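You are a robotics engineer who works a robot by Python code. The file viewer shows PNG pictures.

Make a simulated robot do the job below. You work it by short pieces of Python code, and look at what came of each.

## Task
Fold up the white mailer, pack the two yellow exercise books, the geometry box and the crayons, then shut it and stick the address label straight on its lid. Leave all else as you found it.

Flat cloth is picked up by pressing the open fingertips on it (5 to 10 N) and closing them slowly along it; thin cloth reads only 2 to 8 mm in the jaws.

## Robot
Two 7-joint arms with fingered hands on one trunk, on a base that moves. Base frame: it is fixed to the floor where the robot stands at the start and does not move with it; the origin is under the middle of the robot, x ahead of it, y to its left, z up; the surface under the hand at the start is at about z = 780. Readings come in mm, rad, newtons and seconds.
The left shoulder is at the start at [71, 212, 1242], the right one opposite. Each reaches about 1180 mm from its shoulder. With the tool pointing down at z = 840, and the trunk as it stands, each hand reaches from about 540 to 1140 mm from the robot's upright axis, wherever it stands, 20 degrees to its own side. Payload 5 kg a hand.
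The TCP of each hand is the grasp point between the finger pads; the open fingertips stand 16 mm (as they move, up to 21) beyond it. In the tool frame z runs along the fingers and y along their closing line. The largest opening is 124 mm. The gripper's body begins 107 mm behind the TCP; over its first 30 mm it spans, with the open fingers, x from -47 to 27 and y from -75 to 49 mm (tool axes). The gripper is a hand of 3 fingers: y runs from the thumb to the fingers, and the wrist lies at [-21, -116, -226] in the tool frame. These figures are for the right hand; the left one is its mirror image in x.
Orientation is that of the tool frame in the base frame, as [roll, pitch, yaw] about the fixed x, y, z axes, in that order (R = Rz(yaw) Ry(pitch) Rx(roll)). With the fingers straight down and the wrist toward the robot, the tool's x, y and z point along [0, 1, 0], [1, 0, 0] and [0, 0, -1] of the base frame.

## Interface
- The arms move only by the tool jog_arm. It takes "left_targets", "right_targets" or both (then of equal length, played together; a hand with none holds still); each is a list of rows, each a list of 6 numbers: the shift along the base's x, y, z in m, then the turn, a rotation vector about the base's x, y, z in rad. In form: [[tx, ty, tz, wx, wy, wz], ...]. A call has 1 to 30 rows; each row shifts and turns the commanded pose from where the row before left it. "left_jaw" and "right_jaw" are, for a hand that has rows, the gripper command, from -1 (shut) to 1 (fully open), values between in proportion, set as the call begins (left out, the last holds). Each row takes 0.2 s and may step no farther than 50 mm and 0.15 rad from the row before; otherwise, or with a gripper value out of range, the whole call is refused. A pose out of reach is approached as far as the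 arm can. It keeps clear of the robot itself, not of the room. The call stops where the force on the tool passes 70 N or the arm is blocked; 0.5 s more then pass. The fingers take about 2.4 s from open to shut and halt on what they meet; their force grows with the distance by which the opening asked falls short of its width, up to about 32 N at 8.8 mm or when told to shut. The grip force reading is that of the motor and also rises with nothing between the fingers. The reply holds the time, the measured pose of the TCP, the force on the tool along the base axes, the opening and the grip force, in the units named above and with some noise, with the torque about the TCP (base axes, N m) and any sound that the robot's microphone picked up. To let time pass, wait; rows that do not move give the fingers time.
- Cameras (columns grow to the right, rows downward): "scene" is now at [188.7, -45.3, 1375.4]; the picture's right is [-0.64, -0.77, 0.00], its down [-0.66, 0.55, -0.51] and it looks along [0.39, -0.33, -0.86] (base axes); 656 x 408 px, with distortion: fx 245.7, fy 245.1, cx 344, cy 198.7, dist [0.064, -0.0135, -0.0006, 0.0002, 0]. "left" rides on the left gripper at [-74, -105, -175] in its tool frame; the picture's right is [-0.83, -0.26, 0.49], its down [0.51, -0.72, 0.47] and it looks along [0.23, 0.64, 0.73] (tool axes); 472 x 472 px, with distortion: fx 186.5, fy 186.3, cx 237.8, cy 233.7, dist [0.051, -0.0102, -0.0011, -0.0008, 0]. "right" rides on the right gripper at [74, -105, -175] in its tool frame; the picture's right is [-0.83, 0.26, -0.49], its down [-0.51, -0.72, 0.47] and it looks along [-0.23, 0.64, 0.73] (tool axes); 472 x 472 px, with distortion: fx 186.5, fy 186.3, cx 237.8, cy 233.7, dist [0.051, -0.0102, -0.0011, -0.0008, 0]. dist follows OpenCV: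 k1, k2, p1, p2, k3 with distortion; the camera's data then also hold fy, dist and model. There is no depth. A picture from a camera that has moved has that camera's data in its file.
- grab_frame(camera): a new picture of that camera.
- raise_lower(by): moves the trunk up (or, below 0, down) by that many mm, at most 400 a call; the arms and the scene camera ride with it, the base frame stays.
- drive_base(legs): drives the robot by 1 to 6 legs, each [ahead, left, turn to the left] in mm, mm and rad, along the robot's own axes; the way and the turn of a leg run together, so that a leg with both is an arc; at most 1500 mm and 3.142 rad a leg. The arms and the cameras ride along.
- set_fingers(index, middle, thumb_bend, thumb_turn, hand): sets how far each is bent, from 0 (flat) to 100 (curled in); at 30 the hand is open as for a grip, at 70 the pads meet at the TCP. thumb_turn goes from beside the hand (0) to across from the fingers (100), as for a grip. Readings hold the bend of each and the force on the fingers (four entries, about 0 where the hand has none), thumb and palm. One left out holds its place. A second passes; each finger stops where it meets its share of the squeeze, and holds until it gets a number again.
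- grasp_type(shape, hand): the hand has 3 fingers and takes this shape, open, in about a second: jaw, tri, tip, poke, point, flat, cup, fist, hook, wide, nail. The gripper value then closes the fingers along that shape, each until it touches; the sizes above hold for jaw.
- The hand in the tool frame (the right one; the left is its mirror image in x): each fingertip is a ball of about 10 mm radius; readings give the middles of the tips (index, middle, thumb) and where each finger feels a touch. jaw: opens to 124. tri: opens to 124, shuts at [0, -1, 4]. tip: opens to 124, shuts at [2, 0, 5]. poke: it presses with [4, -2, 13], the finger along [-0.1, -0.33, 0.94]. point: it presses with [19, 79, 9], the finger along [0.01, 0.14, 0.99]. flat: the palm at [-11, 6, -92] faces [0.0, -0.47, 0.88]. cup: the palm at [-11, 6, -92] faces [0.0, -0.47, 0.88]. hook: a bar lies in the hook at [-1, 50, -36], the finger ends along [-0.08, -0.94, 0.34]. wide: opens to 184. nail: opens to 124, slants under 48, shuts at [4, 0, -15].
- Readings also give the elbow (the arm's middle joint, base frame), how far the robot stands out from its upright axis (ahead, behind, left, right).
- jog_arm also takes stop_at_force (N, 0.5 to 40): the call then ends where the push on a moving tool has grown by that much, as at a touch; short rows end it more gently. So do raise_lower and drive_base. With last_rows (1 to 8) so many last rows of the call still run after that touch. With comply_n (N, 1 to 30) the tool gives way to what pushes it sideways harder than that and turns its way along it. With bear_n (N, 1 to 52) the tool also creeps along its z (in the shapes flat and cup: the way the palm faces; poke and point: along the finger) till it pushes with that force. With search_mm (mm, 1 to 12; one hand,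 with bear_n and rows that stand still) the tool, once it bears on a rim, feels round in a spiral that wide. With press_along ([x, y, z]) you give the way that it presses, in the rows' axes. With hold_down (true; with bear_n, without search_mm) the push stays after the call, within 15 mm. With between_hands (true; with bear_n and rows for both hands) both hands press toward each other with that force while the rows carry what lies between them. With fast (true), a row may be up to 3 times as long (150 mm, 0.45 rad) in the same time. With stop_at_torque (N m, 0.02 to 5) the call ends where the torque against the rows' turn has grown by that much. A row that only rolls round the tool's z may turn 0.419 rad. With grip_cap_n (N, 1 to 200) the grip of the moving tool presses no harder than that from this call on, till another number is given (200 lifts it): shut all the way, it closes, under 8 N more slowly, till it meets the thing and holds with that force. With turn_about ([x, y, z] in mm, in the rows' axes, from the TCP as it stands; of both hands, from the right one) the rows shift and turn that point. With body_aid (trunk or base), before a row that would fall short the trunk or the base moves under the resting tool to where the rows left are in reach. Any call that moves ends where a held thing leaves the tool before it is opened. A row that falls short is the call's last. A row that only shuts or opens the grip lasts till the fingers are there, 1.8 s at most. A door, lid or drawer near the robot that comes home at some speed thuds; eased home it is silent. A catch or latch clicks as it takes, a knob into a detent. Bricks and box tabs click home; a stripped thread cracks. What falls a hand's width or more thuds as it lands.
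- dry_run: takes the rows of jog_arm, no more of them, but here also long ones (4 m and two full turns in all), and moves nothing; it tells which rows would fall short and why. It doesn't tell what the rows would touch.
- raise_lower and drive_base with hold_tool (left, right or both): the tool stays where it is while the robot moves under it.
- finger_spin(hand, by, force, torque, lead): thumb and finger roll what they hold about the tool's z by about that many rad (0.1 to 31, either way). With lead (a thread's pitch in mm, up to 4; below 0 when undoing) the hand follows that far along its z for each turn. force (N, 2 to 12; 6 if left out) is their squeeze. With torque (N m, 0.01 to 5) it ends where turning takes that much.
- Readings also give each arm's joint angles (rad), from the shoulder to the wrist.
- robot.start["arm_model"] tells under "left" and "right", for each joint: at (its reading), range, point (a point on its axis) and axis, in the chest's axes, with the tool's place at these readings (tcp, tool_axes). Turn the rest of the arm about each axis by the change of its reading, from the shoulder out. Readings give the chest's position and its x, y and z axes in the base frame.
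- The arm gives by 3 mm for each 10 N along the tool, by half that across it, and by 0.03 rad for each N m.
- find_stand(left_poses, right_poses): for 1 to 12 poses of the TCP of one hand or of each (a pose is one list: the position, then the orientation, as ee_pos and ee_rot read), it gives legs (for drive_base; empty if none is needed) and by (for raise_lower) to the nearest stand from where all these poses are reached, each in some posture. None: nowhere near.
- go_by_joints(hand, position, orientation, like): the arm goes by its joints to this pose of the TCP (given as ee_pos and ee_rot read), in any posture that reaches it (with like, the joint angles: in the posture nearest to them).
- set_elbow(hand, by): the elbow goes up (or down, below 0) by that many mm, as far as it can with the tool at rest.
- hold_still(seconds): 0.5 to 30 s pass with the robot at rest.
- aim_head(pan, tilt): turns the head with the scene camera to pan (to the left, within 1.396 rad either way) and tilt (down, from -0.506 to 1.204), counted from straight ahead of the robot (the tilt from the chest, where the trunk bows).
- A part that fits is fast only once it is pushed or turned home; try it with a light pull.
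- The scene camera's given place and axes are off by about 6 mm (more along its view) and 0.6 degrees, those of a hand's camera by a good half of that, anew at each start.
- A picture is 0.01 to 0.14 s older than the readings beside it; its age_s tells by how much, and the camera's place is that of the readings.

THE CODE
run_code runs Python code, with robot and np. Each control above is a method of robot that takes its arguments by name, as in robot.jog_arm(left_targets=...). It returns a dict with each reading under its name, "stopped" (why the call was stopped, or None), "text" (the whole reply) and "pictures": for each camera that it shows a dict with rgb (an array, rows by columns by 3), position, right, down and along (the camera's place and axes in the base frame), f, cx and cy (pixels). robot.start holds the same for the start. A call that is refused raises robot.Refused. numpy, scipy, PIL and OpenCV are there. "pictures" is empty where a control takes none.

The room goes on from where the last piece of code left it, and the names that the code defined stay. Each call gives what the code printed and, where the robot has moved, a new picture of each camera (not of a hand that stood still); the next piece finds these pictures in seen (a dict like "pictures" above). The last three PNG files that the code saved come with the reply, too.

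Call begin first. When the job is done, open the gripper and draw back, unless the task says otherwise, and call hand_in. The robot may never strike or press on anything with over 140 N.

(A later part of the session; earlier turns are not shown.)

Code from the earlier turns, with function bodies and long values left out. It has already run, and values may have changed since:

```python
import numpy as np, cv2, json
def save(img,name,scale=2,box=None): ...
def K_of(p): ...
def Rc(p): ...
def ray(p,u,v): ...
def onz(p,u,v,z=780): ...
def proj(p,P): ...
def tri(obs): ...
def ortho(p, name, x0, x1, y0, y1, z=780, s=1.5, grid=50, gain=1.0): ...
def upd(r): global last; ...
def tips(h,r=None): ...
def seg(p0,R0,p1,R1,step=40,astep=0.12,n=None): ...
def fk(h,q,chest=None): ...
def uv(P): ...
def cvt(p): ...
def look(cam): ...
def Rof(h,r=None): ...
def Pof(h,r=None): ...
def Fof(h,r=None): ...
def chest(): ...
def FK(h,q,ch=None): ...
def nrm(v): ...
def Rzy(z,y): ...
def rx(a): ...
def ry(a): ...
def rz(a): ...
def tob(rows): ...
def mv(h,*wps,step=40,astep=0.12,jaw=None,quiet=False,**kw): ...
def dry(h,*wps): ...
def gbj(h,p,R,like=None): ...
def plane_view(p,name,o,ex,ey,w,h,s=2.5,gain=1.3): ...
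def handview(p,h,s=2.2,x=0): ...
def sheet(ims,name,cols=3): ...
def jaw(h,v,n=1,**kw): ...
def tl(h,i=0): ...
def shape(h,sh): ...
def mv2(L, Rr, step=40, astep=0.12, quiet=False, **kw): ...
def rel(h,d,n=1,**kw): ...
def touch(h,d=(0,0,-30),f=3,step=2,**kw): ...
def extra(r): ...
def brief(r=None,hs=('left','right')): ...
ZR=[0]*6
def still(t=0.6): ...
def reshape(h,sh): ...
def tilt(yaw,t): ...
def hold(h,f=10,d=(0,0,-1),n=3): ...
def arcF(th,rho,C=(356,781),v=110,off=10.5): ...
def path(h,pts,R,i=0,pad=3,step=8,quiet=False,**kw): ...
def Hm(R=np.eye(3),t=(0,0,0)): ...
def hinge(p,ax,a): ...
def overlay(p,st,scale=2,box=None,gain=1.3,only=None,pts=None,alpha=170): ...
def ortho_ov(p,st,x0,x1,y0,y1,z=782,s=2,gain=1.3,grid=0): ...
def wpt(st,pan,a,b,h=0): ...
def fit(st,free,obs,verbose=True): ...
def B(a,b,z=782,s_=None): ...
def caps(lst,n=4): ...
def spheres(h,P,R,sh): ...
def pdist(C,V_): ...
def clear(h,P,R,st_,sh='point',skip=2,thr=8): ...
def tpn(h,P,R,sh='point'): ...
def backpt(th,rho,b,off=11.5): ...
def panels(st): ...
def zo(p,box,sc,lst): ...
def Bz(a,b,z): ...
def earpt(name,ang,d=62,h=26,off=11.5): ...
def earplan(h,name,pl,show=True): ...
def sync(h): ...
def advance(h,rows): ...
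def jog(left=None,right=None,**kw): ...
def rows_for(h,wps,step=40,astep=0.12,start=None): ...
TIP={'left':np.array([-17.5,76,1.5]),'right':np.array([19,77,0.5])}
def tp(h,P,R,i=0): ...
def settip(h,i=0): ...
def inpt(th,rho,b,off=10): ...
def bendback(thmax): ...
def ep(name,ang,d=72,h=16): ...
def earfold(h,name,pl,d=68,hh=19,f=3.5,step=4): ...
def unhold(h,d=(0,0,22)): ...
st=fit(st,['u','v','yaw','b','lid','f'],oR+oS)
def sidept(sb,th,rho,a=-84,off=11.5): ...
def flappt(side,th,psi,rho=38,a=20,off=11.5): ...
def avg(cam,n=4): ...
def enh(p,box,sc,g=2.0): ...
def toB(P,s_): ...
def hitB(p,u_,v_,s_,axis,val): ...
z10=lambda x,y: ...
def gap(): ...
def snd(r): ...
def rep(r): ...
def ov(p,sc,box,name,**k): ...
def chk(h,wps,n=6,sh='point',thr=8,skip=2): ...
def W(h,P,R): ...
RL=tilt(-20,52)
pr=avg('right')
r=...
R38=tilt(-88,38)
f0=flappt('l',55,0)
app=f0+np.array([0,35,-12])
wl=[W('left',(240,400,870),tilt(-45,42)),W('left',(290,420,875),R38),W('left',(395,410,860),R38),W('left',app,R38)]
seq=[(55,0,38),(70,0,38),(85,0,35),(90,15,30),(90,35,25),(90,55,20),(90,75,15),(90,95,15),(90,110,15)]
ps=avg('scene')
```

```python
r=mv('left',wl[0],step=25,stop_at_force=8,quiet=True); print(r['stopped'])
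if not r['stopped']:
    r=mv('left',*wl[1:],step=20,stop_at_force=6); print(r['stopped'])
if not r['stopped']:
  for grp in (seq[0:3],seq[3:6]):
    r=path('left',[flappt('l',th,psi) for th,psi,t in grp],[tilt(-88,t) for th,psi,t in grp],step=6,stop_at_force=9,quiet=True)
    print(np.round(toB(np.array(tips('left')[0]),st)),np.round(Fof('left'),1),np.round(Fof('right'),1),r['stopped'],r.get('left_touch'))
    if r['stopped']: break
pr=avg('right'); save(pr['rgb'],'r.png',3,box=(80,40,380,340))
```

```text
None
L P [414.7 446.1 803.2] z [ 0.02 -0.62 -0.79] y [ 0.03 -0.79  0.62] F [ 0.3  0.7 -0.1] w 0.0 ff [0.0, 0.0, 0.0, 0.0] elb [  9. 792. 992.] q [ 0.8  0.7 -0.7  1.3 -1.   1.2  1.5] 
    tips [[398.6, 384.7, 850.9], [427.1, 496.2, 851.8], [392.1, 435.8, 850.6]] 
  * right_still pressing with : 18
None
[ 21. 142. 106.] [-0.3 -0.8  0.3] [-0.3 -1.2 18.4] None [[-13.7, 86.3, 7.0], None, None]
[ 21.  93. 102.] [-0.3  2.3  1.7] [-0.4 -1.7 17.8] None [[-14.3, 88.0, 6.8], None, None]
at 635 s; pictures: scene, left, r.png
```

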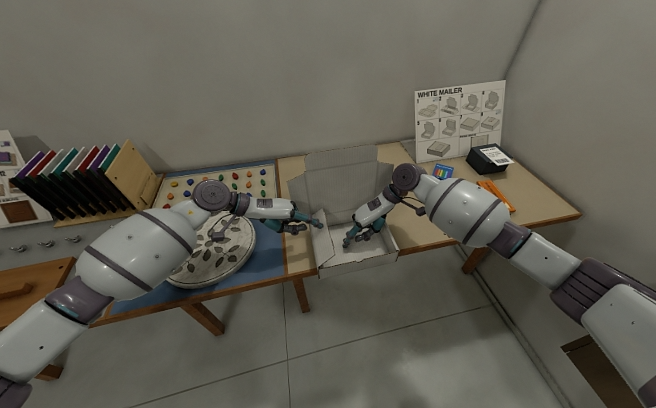

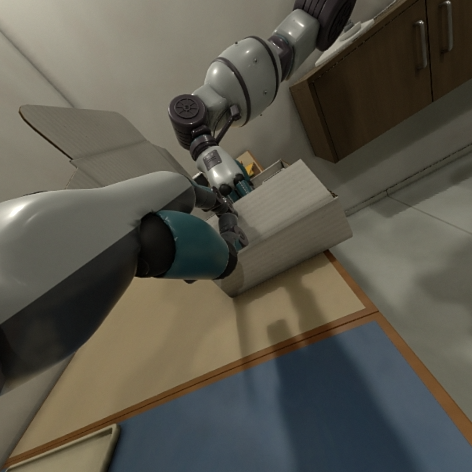

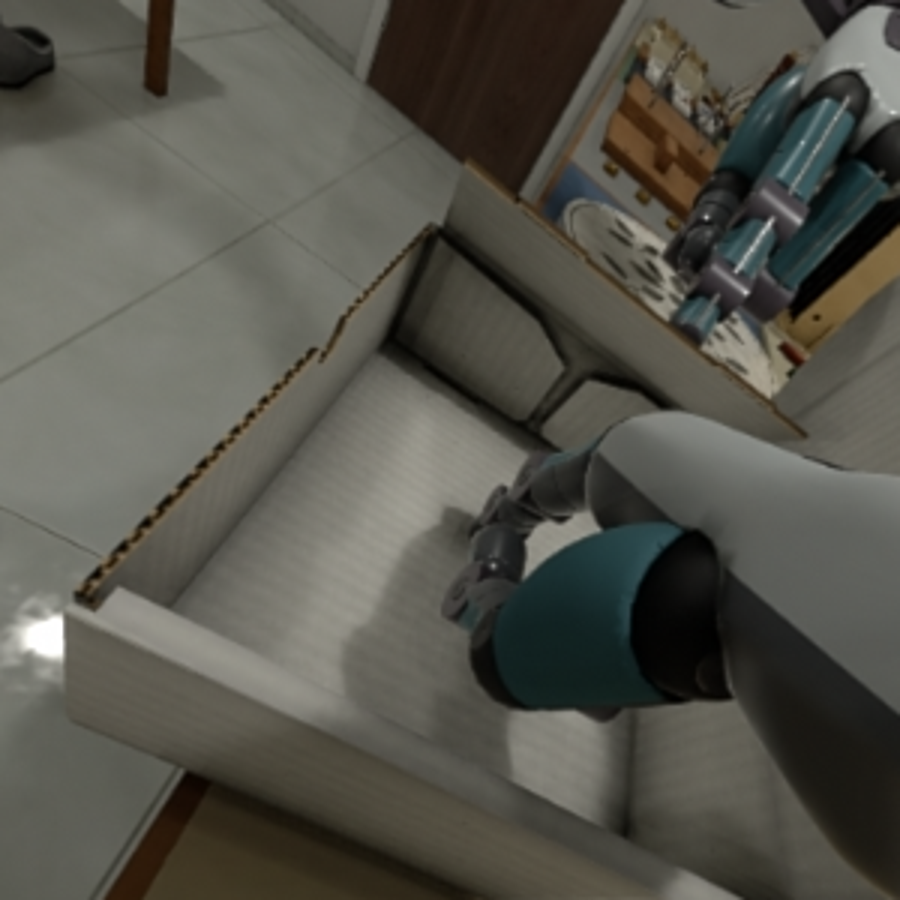

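```python
for grp in (seq[6:8],seq[8:9]):
    r=path('left',[flappt('l',th,psi) for th,psi,t in grp],[tilt(-88,t) for th,psi,t in grp],step=5,stop_at_force=9,quiet=True)
    print(np.round(toB(np.array(tips('left')[0]),st)),np.round(Fof('left'),1),np.round(Fof('right'),1),r['stopped'],r.get('left_touch'))
    if r['stopped']: break
brief()
st.update(sl=90,rl=110)
pr=avg('right'); ov(pr,3,(80,40,380,340),'r.png')
pl=avg('left'); ov(pl,4,(160,110,400,330),'l.png')
```

```text
[21. 76. 78.] [-0.1  2.5  2.9] [-0.  -1.4 17.5] None [[-18.6, 74.8, 7.5], None, None]
[20. 74. 67.] [0.4 0.9 3. ] [ 0.8 -0.8 18.2] None [[-18.7, 75.3, 6.9], None, None]
L P [416.1 309.2 827.8] z [ 0.01 -0.26 -0.97] y [ 0.03 -0.96  0.26] F [-0.   0.9  2.9] w 0.0 ff [2.8, 0.0, 0.1, 0.0] elb [  92.  759. 1033.] q [ 1.1  0.6 -1.   1.6 -1.5  1.   2.1] 
    tips [[399.9, 232.8, 849.0], [429.5, 336.5, 891.9], [394.3, 281.2, 867.8]] touch [[400.0, 234.1, 840.9], None, None]
R P [398.6  97.5 786.9] z [-0.    0.03 -1.  ] y [-0.02  1.    0.03] F [-0.2 -1.8 17.3] w 0.0 ff [17.4, 0.0, 0.0, 0.0] elb [  30. -221. 1021.] q [ 0.9  0.7 -0.7  1.6  1.5 -1.3 -1.1] 
    tips [[378.4, 173.7, 789.2], [413.4, 86.7, 855.5], [374.4, 132.9, 821.2]] touch [[375.1, 177.9, 782.3], None, None]
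  * right_still pressing with : 18
at 639 s; pictures: scene, right, left, r.png, l.png
```

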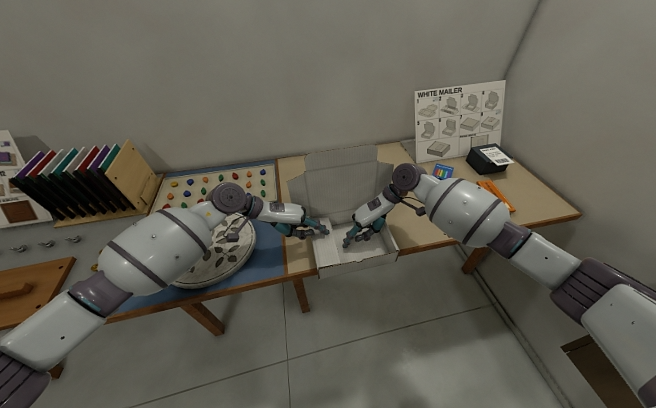

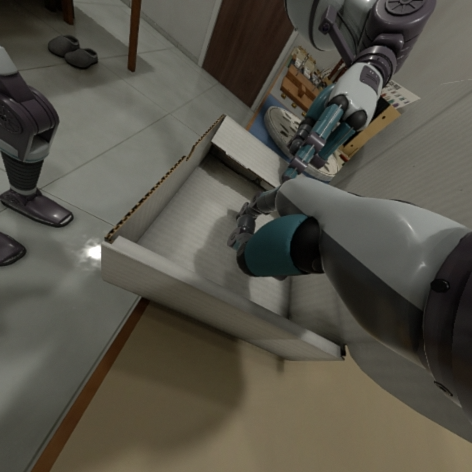

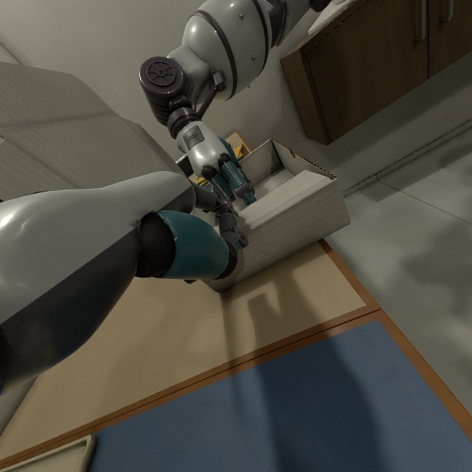

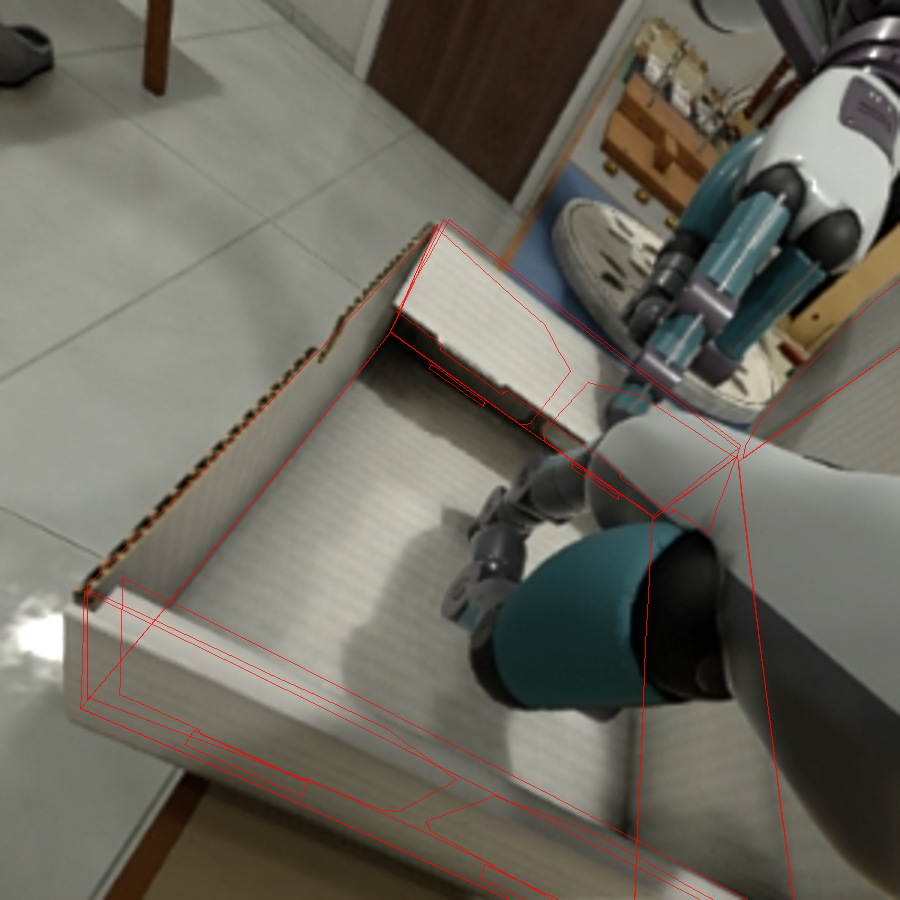

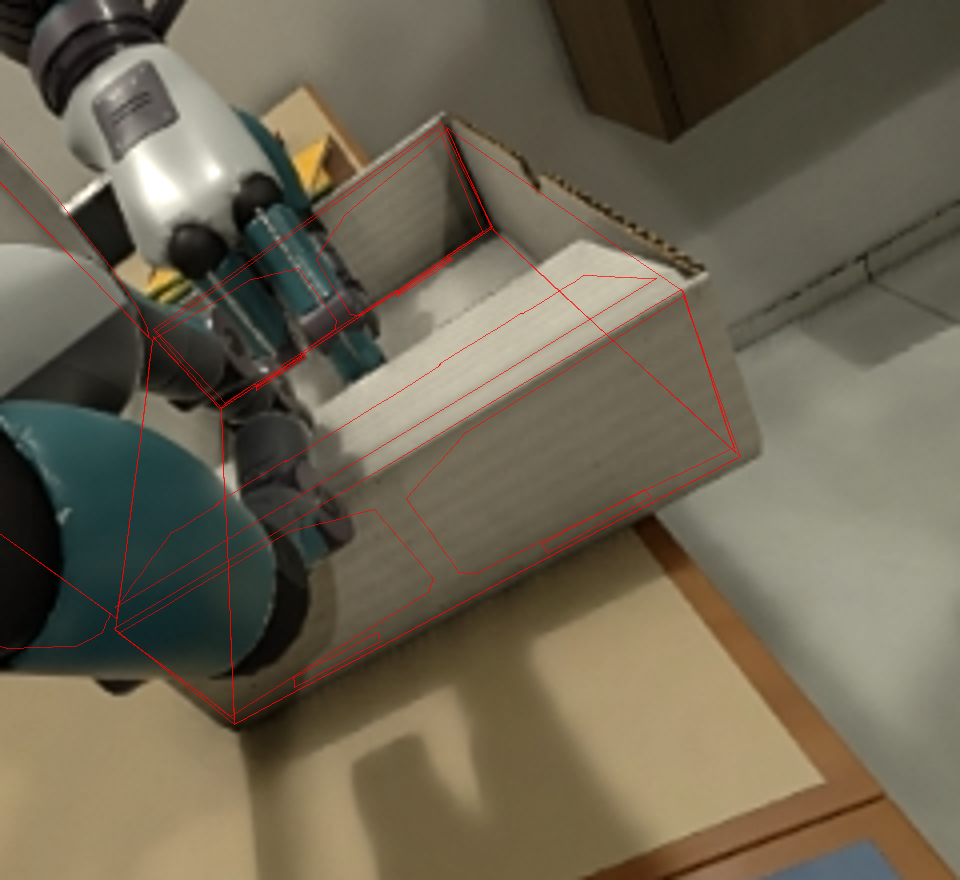

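```python
r=unhold('right',(0,0,22))
RR=tilt(91.5,0)
r=path('right',[B(-18,18,850),B(-20,40,868),B(-20,68,862)],RR,step=12,stop_at_force=5,quiet=True); print(r['stopped'])
r=path('right',[B(-20,68,840)],RR,step=3,stop_at_force=7,quiet=True); print(r['stopped'])
brief()
print(np.round(toB(np.array(tips('left')[0]),st)),np.round(toB(np.array(tips('right')[0]),st)))
```

```text
None
None
L P [417.2 309.6 826.4] z [ 0.01 -0.26 -0.97] y [ 0.03 -0.97  0.26] F [-0.2  0.   0.2] w 119.2 ff [0.1, 0.0, 0.0, 0.0] elb [  91.  760. 1034.] q [ 1.1  0.6 -1.   1.6 -1.5  1.   2.1] 
    tips [[401.1, 235.3, 845.7], [430.7, 336.6, 890.6], [395.5, 281.4, 866.3]] 
R P [381.5 148.5 840. ] z [-0.01  0.   -1.  ] y [-0.02  1.    0.  ] F [ 0.2 -0.6  2.2] w 0.0 ff [1.8, 0.0, 0.0, 0.0] elb [  40. -215. 1021.] q [ 0.9  0.7 -0.8  1.7  1.4 -1.3 -1. ] 
    tips [[360.7, 226.6, 840.6], [396.4, 139.8, 908.9], [357.5, 185.0, 873.3]] touch [[365.9, 235.5, 833.5], None, None]
[21. 77. 64.] [-19.  69.  59.]
at 649 s; pictures: scene, right, left
```

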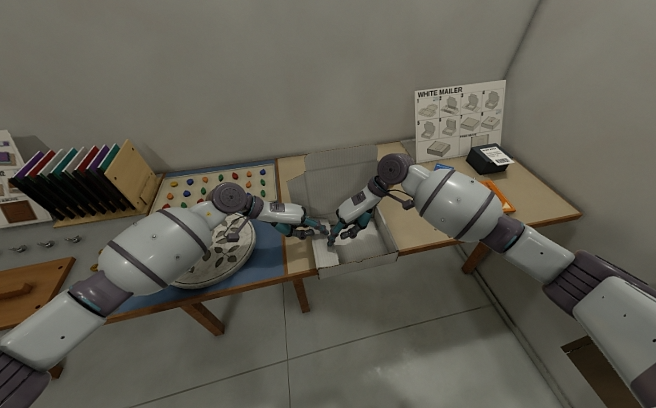

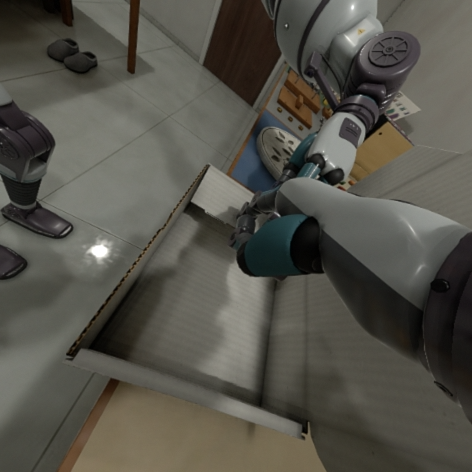

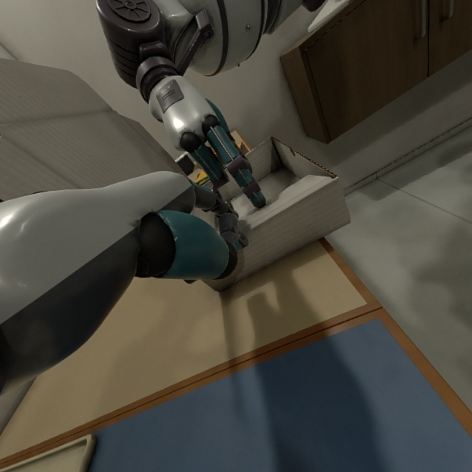

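```python
R20=tilt(-88.5,20)
r=path('left',[B(20,85,866),B(10,130,868),B(-10,152,850),B(-20,150,824),B(-20,137,824)],[tilt(-88,15),tilt(-88,17),R20,R20,R20],step=10,stop_at_force=4,quiet=True); print(r['stopped'])
r=path('left',[B(-20,132.5,824)],R20,step=2,stop_at_force=3,quiet=True); print(r['stopped'])
def repB(r):
    a=toB(np.array(tips('left')[0]),st); b=toB(np.array(tips('right')[0]),st)
    print(np.round(a,1),np.round(b,1),'gap',np.round(a-b,1),'FL',np.round(Fof('left'),1),'FR',np.round(Fof('right'),1),r['stopped'],snd(r))
repB(r)
for p in ([(71,834),(75,827)],[(80,820),(86,814)],[(92,810)]):
    r=path('right',[B(-20,b,z) for b,z in p],RR,step=3,stop_at_force=8,quiet=True); repB(r)
    if r['stopped']: break
pr=avg('right'); save(pr['rgb'],'r.png',4,box=(130,110,330,310))
```

```text
None
None
[-18.1 133.6  41.4] [-19.4  67.2  57.6] gap [  1.3  66.5 -16.2] FL [-0.1  1.8  0.3] FR [-0.7  0.4  1.7] None []
[-18.4 133.4  41.6] [-19.4  72.   45.5] gap [ 1.  61.4 -3.9] FL [ 0.4  2.  -0.4] FR [-0.4 -2.   2.5] None []
[-18.6 133.9  41.6] [-18.2  87.3  33.6] gap [-0.4 46.6  8. ] FL [-0.5  2.4  0.2] FR [-0.6 -2.4  2.2] None []
[-18.7 133.7  41.9] [-17.5  90.   28.9] gap [-1.3 43.7 12.9] FL [-0.3  3.2  0.1] FR [ 0.1 -5.7  2.9] None []
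at 664 s; pictures: scene, right, left, r.png
```

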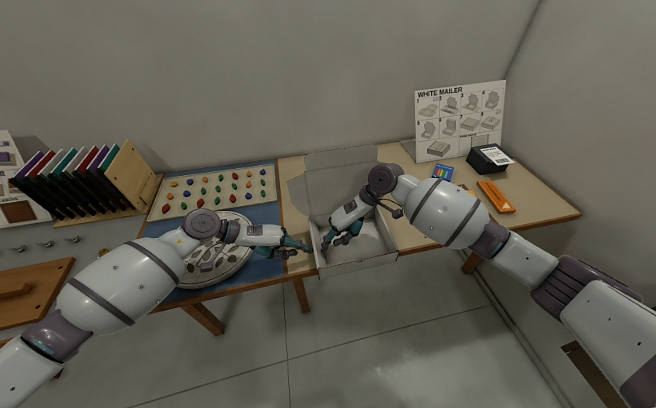

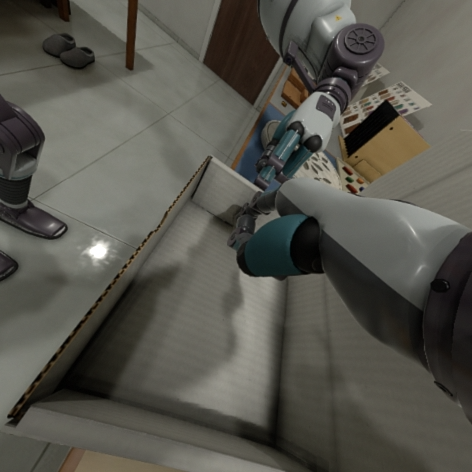

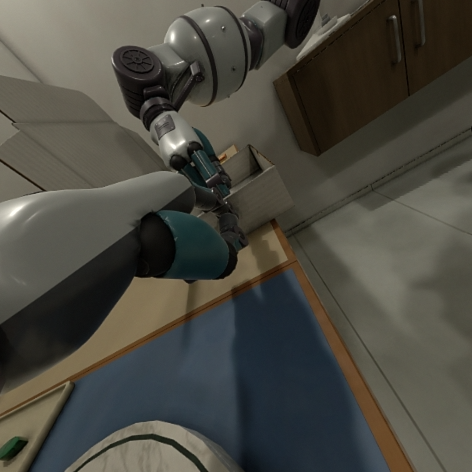

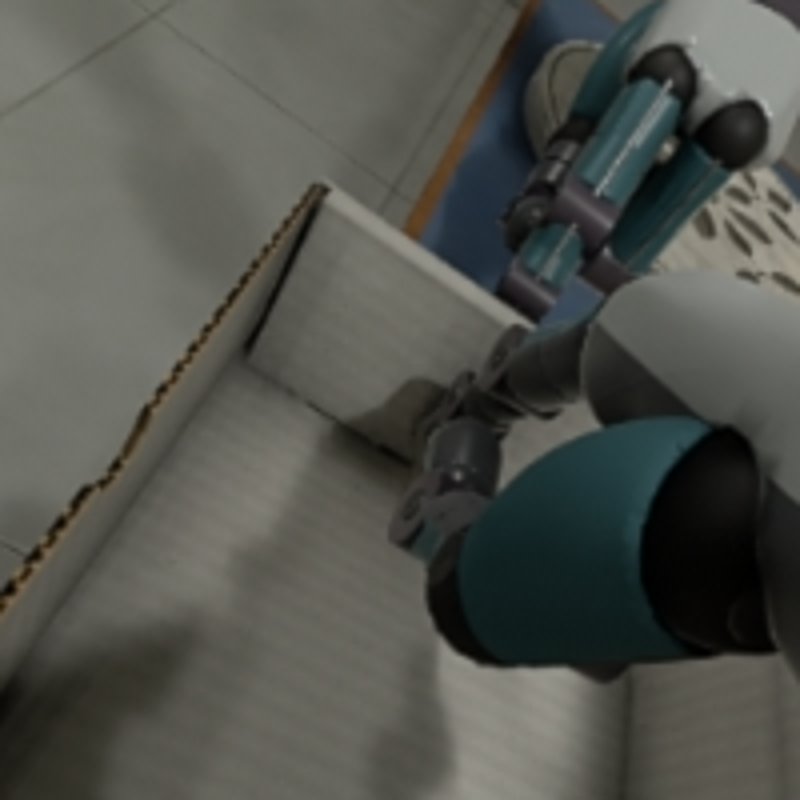

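```python
for i in range(22):
    up=0.0 if i<4 else 0.0005
    r=jog(right=[[0,0.0009,up,0,0,0],ZR,ZR],left=[[0,-0.0006,-up*0.8,0,0,0],ZR,ZR])
    repB(r)
    if abs(Fof('left')[1])>28 or snd(r): break
pr=avg('right'); save(pr['rgb'],'r.png',4,box=(130,110,330,310))
```

```text
[-18.7 133.6  41.8] [-18.7  90.5  30.5] gap [ 0.1 43.1 11.3] FL [-0.6  4.7  1.2] FR [ 1.9 -5.6  4. ] None []
[-18.4 133.4  41.8] [-19.3  90.8  28.7] gap [ 0.9 42.6 13.1] FL [-0.5  4.5  0. ] FR [ 0.4 -6.1  2.9] None []
[-18.1 134.1  41.9] [-17.9  91.   30.4] gap [-0.2 43.1 11.5] FL [-0.7  8.1  1.4] FR [ 0.3 -7.3  3.9] None []
[-18.6 133.1  41.1] [-18.3  89.5  29.4] gap [-0.2 43.6 11.7] FL [-1.2 10.6  0.8] FR [  1.3 -12.1   4.9] None []
[-19.1 133.5  42. ] [-17.   91.   30.1] gap [-2.1 42.5 11.9] FL [-0.8 12.1  0.9] FR [  0.6 -11.7   3.2] None []
[-19.1 133.5  41.6] [-17.6  91.8  29.5] gap [-1.5 41.7 12.1] FL [-1.3 13.7  0.9] FR [  0.3 -13.3   2.3] None []
[-18.5 133.1  41.5] [-18.5  89.2  29. ] gap [ 0.  43.9 12.4] FL [-1.5 16.6  2.2] FR [  1.2 -18.1   1.2] None []
[-16.5 130.2  40.8] [-16.4  90.4  30.4] gap [-0.  39.8 10.4] FL [-0.9 16.2  1. ] FR [  2.1 -16.7  -0.3] None []
[-17.7 132.   41.8] [-16.9  92.2  31.2] gap [-0.8 39.8 10.7] FL [-0.1 17.3  2. ] FR [  1.9 -17.1   2. ] None []
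[-16.3 130.8  39.3] [-17.2  93.4  30.9] gap [ 1.  37.3  8.4] FL [-0.4 19.8  2.3] FR [  1.4 -18.1   0.5] None []
[-17.1 131.1  40.4] [-17.4  93.7  30. ] gap [ 0.2 37.5 10.4] FL [-0.5 19.3  2.5] FR [  0.6 -18.6   3.2] None []
[-17.6 130.3  40. ] [-16.3  94.9  29.6] gap [-1.3 35.4 10.3] FL [-1.5 20.   4. ] FR [  2.3 -19.9   1.7] None []
[-16.1 129.6  40.9] [-17.6  96.6  31.9] gap [ 1.5 32.9  9. ] FL [-1.5 18.1  3.8] FR [  1.6 -18.1  -0.7] None []
[-16.7 129.3  39.4] [-17.4 101.1  28.1] gap [ 0.7 28.2 11.2] FL [-0.9 15.9  4.6] FR [  0.6 -16.6  -2.6] None []
[-17.5 128.2  39.2] [-17.7  97.9  30.8] gap [ 0.2 30.3  8.4] FL [-0.7 16.9  2.6] FR [  0.6 -17.7  -2.5] None []
[-17.4 125.7  39.4] [-17.7  98.1  31.3] gap [ 0.2 27.6  8.1] FL [-0.8 16.6  5.8] FR [  0.4 -17.   -1.8] None ['heard: click, click, click, click']
at 681 s; pictures: scene, right, left, r.png
```

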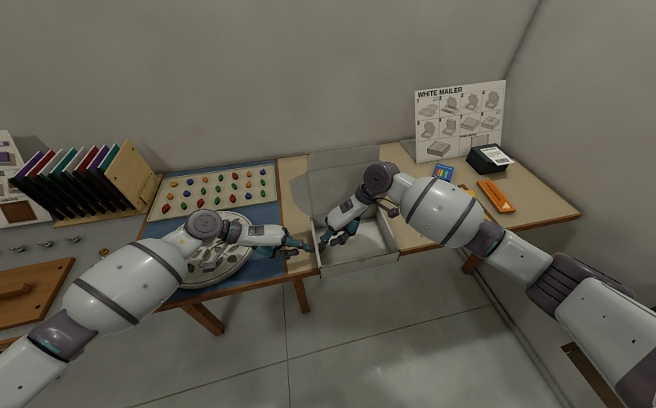

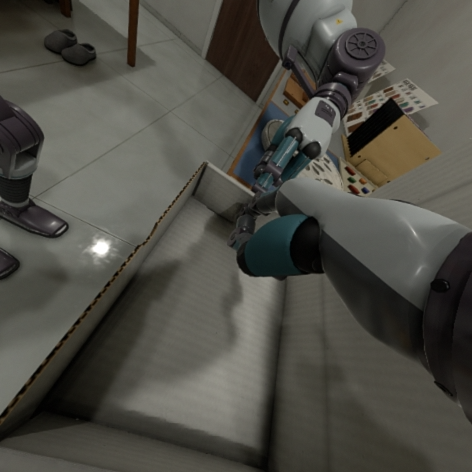

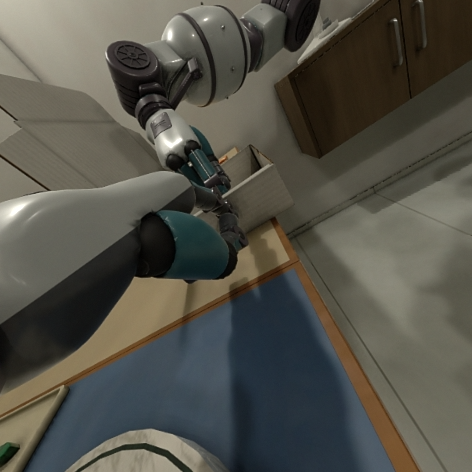

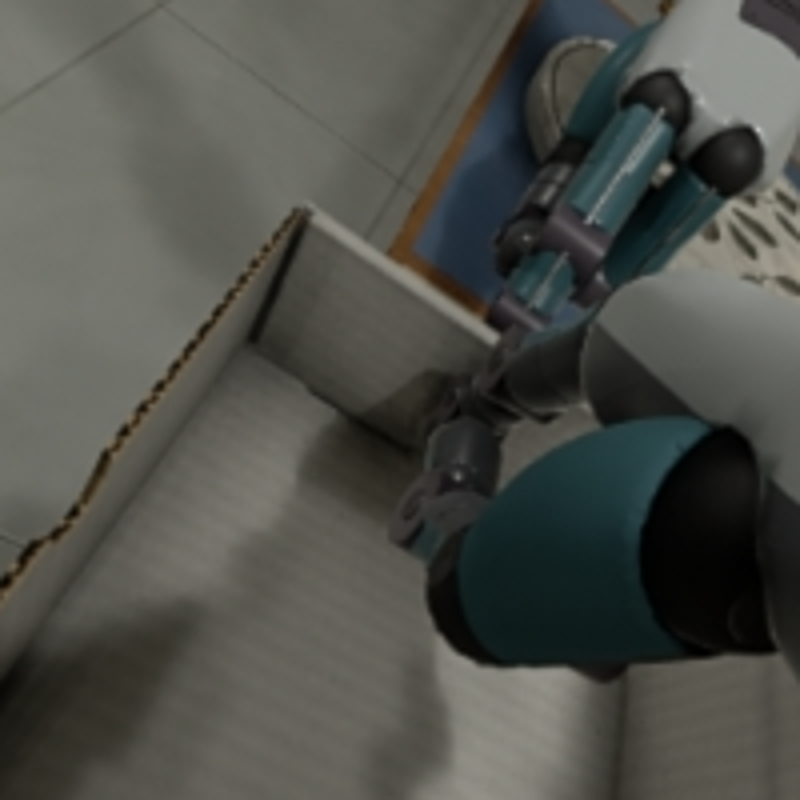

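```python
r=jog(right=[[0,-0.002,-0.0005,0,0,0]]*4+[[0,-0.006,0,0,0,0]]*3+[ZR],left=[[0,0.002,0.0005,0,0,0]]*4+[[0,0.006,0,0,0,0]]*3+[ZR]); repB(r)
r=jog(right=[[0,-0.008,0.02,0,0,0]]*6+[ZR],left=[[0,0.005,0.02,0,0,0]]*5+[ZR,ZR],stop_at_force=6); repB(r)
still(0.5); sync('left'); sync('right')
st.update(sl=90,rl=180,f=90,b=89.5)
ps=avg('scene'); ov(ps,5,(250,130,430,310),'s.png')
pr=avg('right'); save(pr['rgb'],'r.png',2)
pl=avg('left'); save(pl['rgb'],'l.png',2)
```

```text
[-18.  145.7  40.9] [-18.8  83.1  32.5] gap [ 0.8 62.6  8.5] FL [ 0.6  0.1 -0.1] FR [-0.1  0.1  0.1] None ['heard: click, click, click, click']
[-16.4 172.4 137.9] [-18.5  30.9 154.2] gap [  2.1 141.5 -16.3] FL [0.6 0.2 0.4] FR [-0.3 -0.1  0.5] None []
at 689 s; pictures: scene, right, left, s.png, r.png, l.png
```

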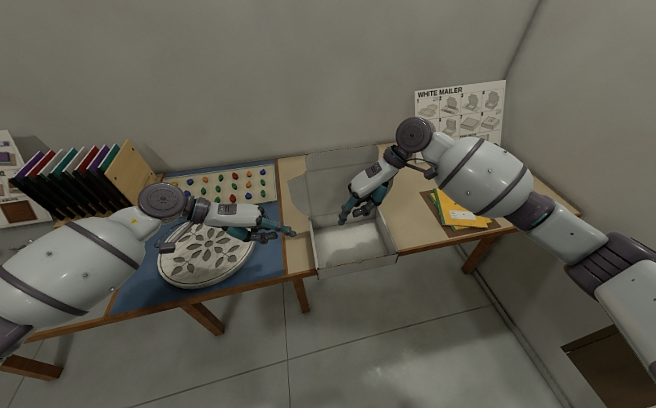

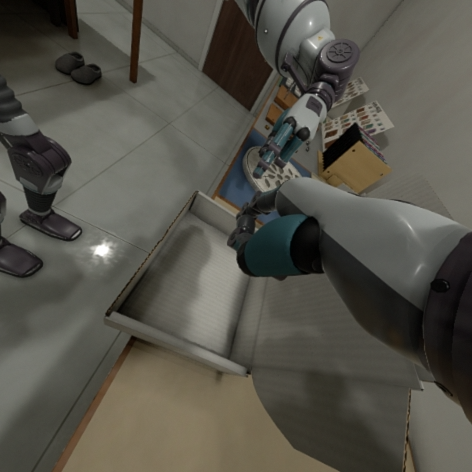

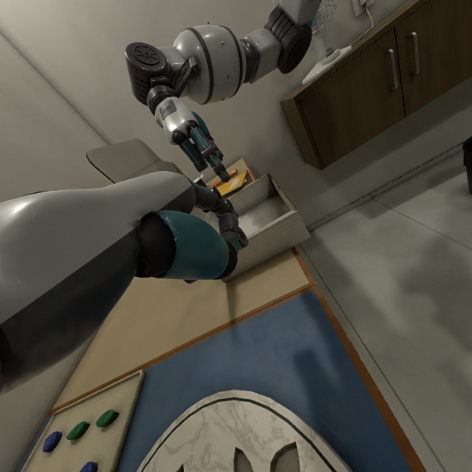

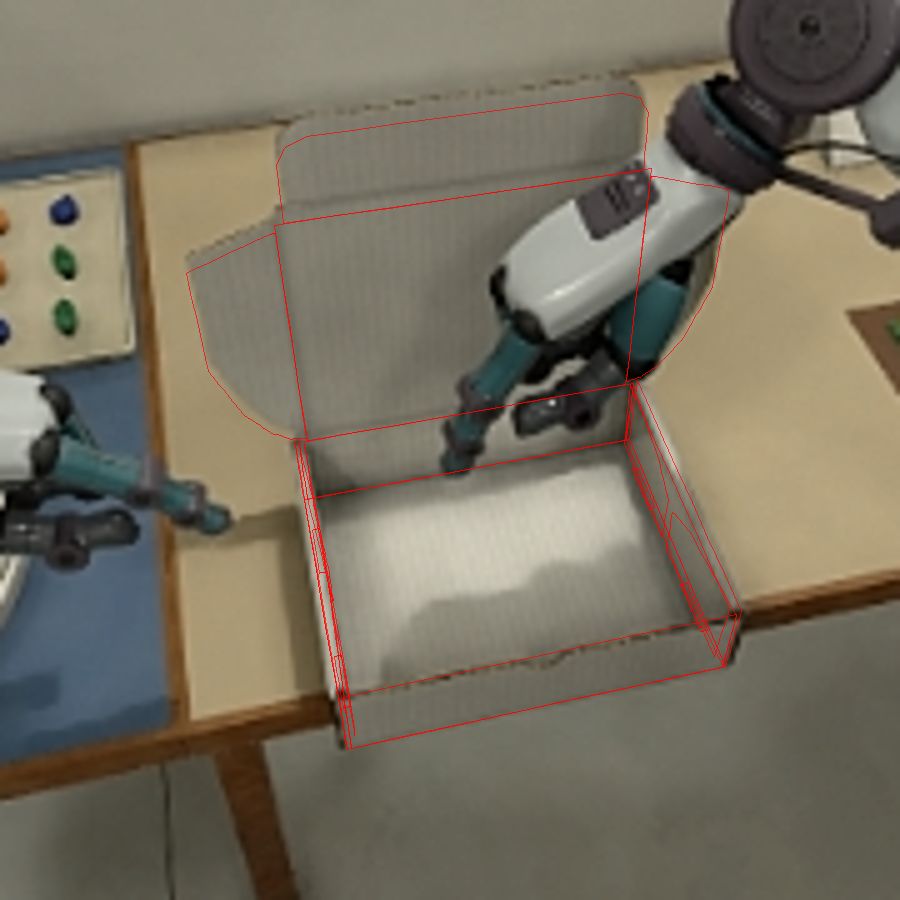

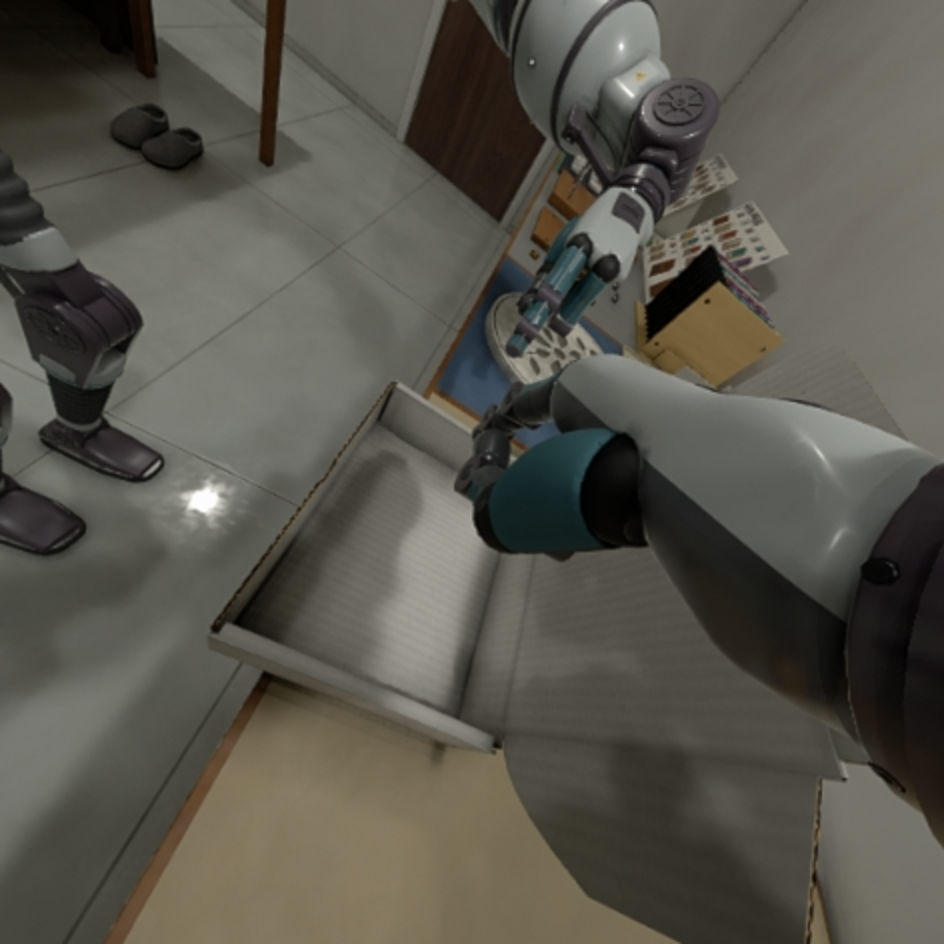

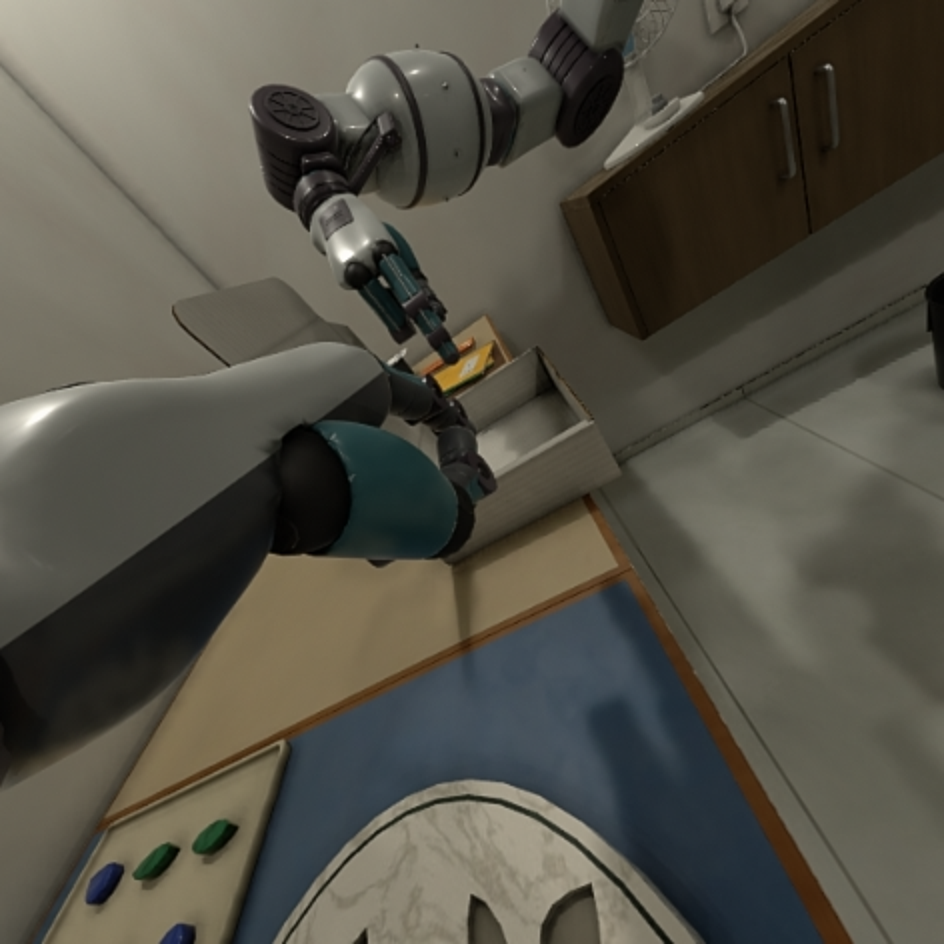

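```python
settip('left'); settip('right'); print(TIP)
RL20=tilt(-88.5,20); RR20=tilt(91.5,20)
st.update(b=88,lid=-2)
wr=[W('right',B(-10,-100,930),tilt(91.5,10)),W('right',B(-5,-160,900),RR20),W('right',B(0,-155,815),RR20)]
wl=[W('left',B(0,160,890),RL20),W('left',B(0,155,815),RL20)]
chk('right',wr); chk('left',wl); dry('right',*wr)
r=mv('right',*wr[:2],step=25,quiet=True,stop_at_force=6); print(r['stopped'])
r=mv2([wl[0],wl[1]],[wr[1],wr[2]],step=15,stop_at_force=4); print(r['stopped'])
r=mv2([W('left',B(0,134,815),RL20)],[W('right',B(0,-134,815),RR20)],step=4,stop_at_force=3,quiet=True); repB(r)
for i in range(6):
    if abs(Fof('left')[1])>4: break
    r=jog(left=[[0,-0.001,0,0,0,0],ZR,ZR],right=[[0,0.001,0,0,0,0],ZR,ZR]); repB(r)
```

```text
{'left': array([-18.6,  77.5,   0.5]), 'right': array([18.8, 76.5, -0.2])}
every row is in reach
None
L P [395.4 386.5 790.6] z [ 0.01 -0.34 -0.94] y [ 0.02 -0.94  0.34] F [-0.3  0.3  0.4] w 0.1 ff [0.0, 0.0, 0.1, 0.0] elb [  35.  798. 1026.] q [ 0.9  0.7 -0.9  1.5 -1.3  1.   1.9] 
    tips [[378.4, 313.1, 816.4], [409.1, 418.8, 852.3], [373.2, 362.2, 832.7]] 
R P [407.7 -68.1 788.6] z [-0.01  0.35 -0.94] y [-0.03  0.94  0.35] F [-0.5  0.6 -0.5] w 0.0 ff [0.0, 0.0, 0.0, 0.0] elb [  -2. -252. 1030.] q [ 0.8  0.8 -0.5  1.2  1.9 -1.5 -1.6] 
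    tips [[386.8, 3.0, 815.3], [423.4, -99.8, 850.2], [383.7, -45.6, 832.5]] 
None
STOPPED: stopped in row 6 (left hand): the force on the tool changed by as much as was asked; the commanded pose now li
L P [395.5 365.1 787.5] z [ 0.01 -0.35 -0.94] y [ 0.02 -0.94  0.35] F [-0.2  1.7  0.9] w 119.2 ff [1.6, 0.0, 0.1, 0.0] elb [  40.  789. 1019.] q [ 0.9  0.7 -0.9  1.6 -1.3  1.   1.9] 
    tips [[378.4, 292.7, 813.5], [408.6, 398.2, 848.9], [373.1, 341.1, 829.7]] touch [[382.8, 282.5, 810.1], None, None]
R P [406.9 -47.6 788.4] z [-0.01  0.35 -0.94] y [-0.03  0.94  0.35] F [ 0.8 -2.3 -0.9] w 119.1 ff [1.7, 0.0, 0.0, 0.0] elb [  -6. -248. 1028.] q [ 0.8  0.8 -0.5  1.2  1.9 -1.5 -1.6] 
    tips [[385.7, 23.2, 814.5], [422.4, -79.3, 850.1], [382.9, -24.9, 832.3]] touch [[390.9, 34.3, 809.5], None, None]
[  0.2 134.8  31.5] [  -0.1 -134.9   32.5] gap [  0.3 269.7  -1. ] FL [-0.2  1.7  0.9] FR [ 0.8 -2.3 -0.9] stopped in row 6 (left hand): the force on the tool changed by as much as was asked; the commanded pose now lies on the row's line, as far along as the tool got []
[ -0.1 133.9  31.3] [   0.2 -134.6   32.6] gap [ -0.2 268.5  -1.2] FL [ 0.5  2.2 -0.1] FR [ 0.1 -3.4 -1. ] None []
[ -1.  135.2  33.2] [   1.1 -133.4   32.3] gap [ -2.1 268.6   0.9] FL [0.4 5.5 0.2] FR [ 0.  -5.4 -0.4] None []
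at 708 s; pictures: scene, right, left
```

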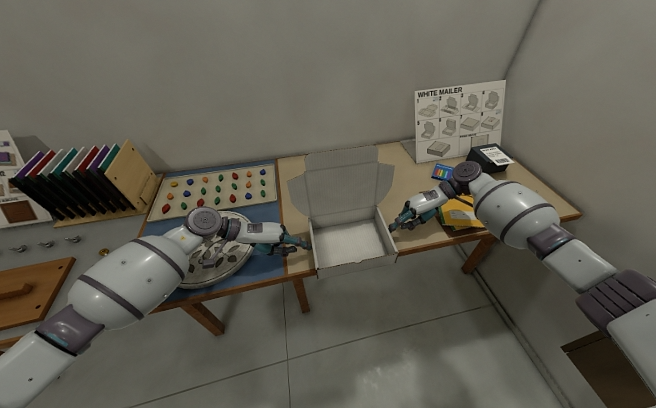

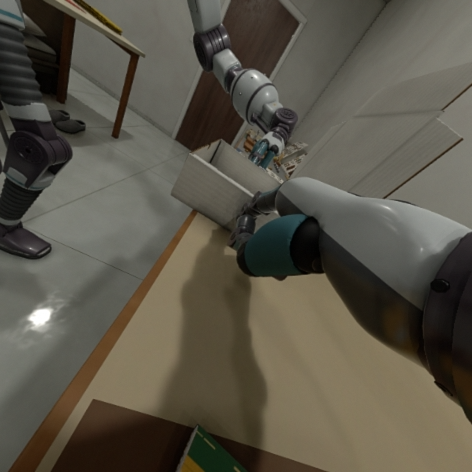

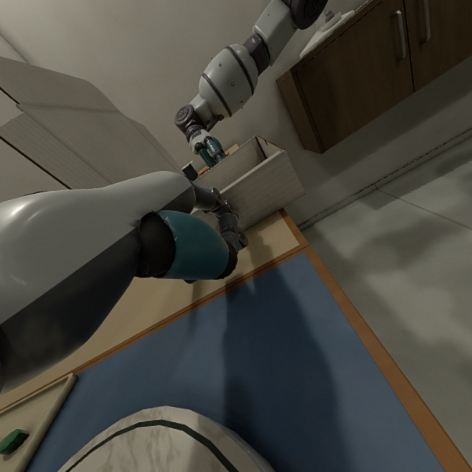

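```python
d=[0.055/11,0.015/11,0,0,0,0]
r=jog(left=[d]*11+[ZR,ZR],right=[d]*11+[ZR,ZR]); st.update(u=437,v=173.3); repB(r); brief()
r=jog(right=[[0,-0.002,0,0,0,0]]*2+[[0,-0.008,0,0,0,0]]*3+[[0,-0.004,0.02,0,0,0]]*6+[ZR],left=[[0,0.002,0,0,0,0]]*2+[[0,0.008,0,0,0,0]]*3+[[0,0.004,0.02,0,0,0]]*6+[ZR]); repB(r)
still(0.5); sync('left'); sync('right')
ps=avg('scene'); ov(ps,5,(250,100,430,280),'s.png')
```

```text
[ -0.9 133.5  31.1] [   1.6 -133.5   34. ] gap [ -2.5 266.9  -2.9] FL [ 0.8  7.8 -1. ] FR [-0.6 -7.1  0.4] None []
L P [449.5 381.2 786.4] z [ 0.01 -0.34 -0.94] y [ 0.02 -0.94  0.34] F [ 0.   7.5 -0.4] w 0.0 ff [7.4, 0.1, 0.0, 0.0] elb [  72.  766. 1021.] q [ 1.   0.6 -0.9  1.4 -1.3  1.1  1.8] 
    tips [[432.4, 306.7, 813.1], [462.7, 413.9, 848.0], [427.0, 357.1, 828.5]] touch [[436.3, 296.7, 810.0], None, None]
R P [462.1 -32.9 789.1] z [-0.01  0.34 -0.94] y [-0.02  0.94  0.34] F [ 0.4 -7.4 -0.1] w 119.1 ff [7.3, 0.0, 0.0, 0.1] elb [  50. -213. 1028.] q [ 0.9  0.7 -0.5  1.1  1.8 -1.5 -1.6] 
    tips [[442.4, 39.9, 816.0], [477.1, -64.5, 850.9], [438.0, -10.0, 832.8]] touch [[447.2, 49.2, 810.3], None, None]
[  0.4 183.4 151.5] [  -1.1 -183.4  152.2] gap [  1.5 366.8  -0.7] FL [-0.5 -0.9  0.2] FR [-0.3 -0.8 -0.1] None []
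at 714 s; pictures: scene, right, left, s.png
```

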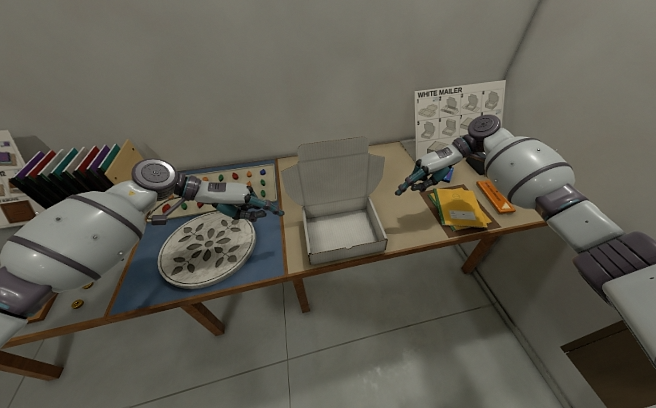

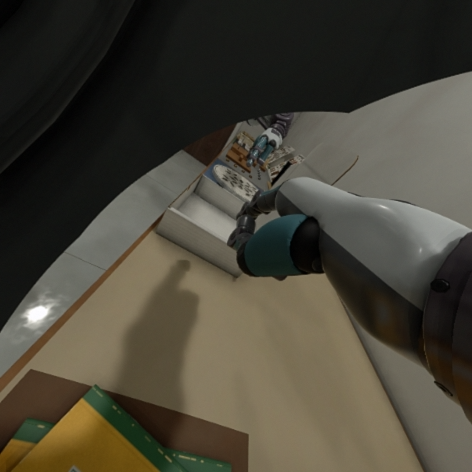

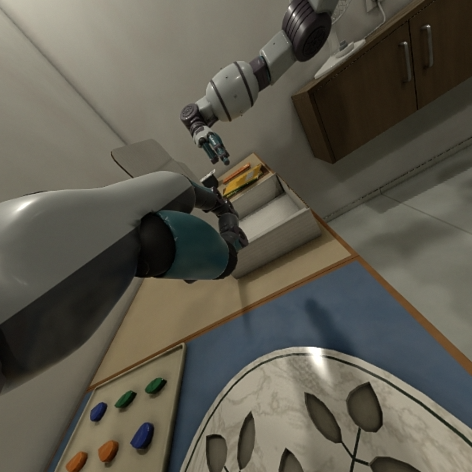

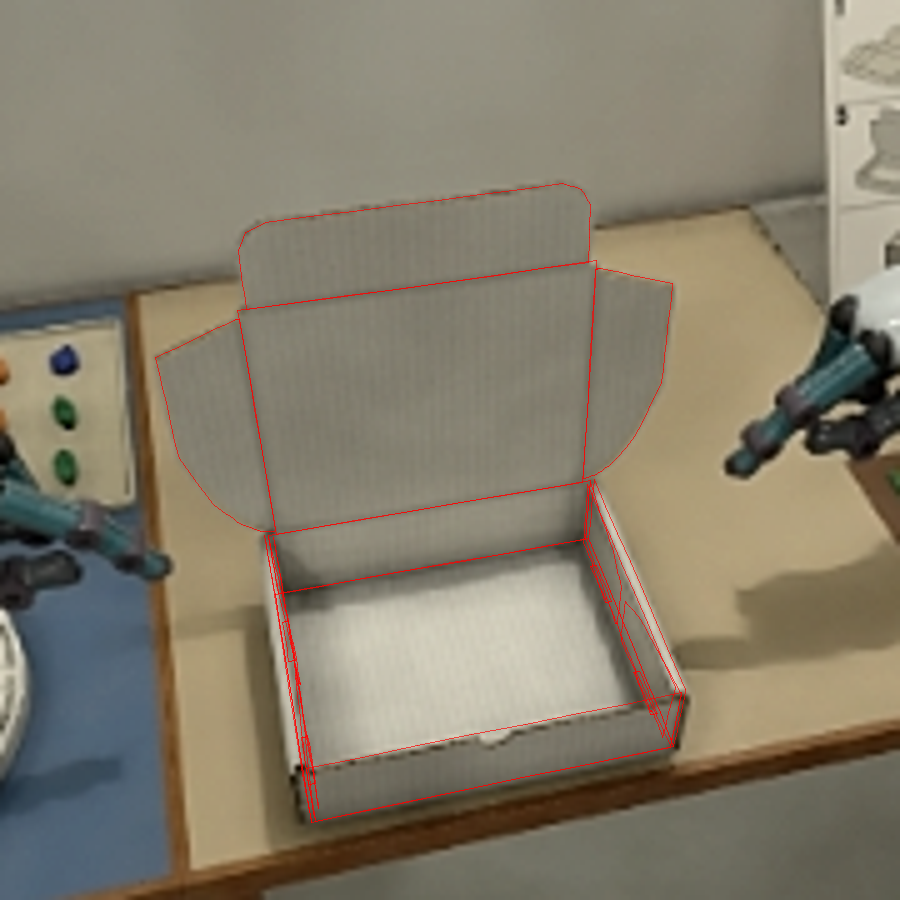

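```python
wr=[(np.array([440,-130,930]),tilt(50,5)),(np.array([440,-230,930]),tilt(10,0)),(np.array([430,-330,900]),tilt(-10,0))]
chk('right',wr); dry('right',*wr)
r=mv('right',*wr,step=35,stop_at_force=10)
p1=avg('right'); save(p1['rgb'],'r.png',2)
```

```text
every row is in reach
R P [ 429.8 -329.5  900.5] z [ 0.  0. -1.] y [ 0.98 -0.17  0.  ] F [-0.1  0.1  0.2] w 119.1 ff [0.1, 0.0, 0.1, 0.0] elb [-127. -373. 1181.] q [ 0.6  1.3 -0.4  1.6  1.  -0.9  0.5] 
    tips [[509.4, -323.7, 900.8], [418.4, -342.3, 969.5], [470.3, -312.9, 933.7]]
at 725 s; pictures: scene, right, r.png
```

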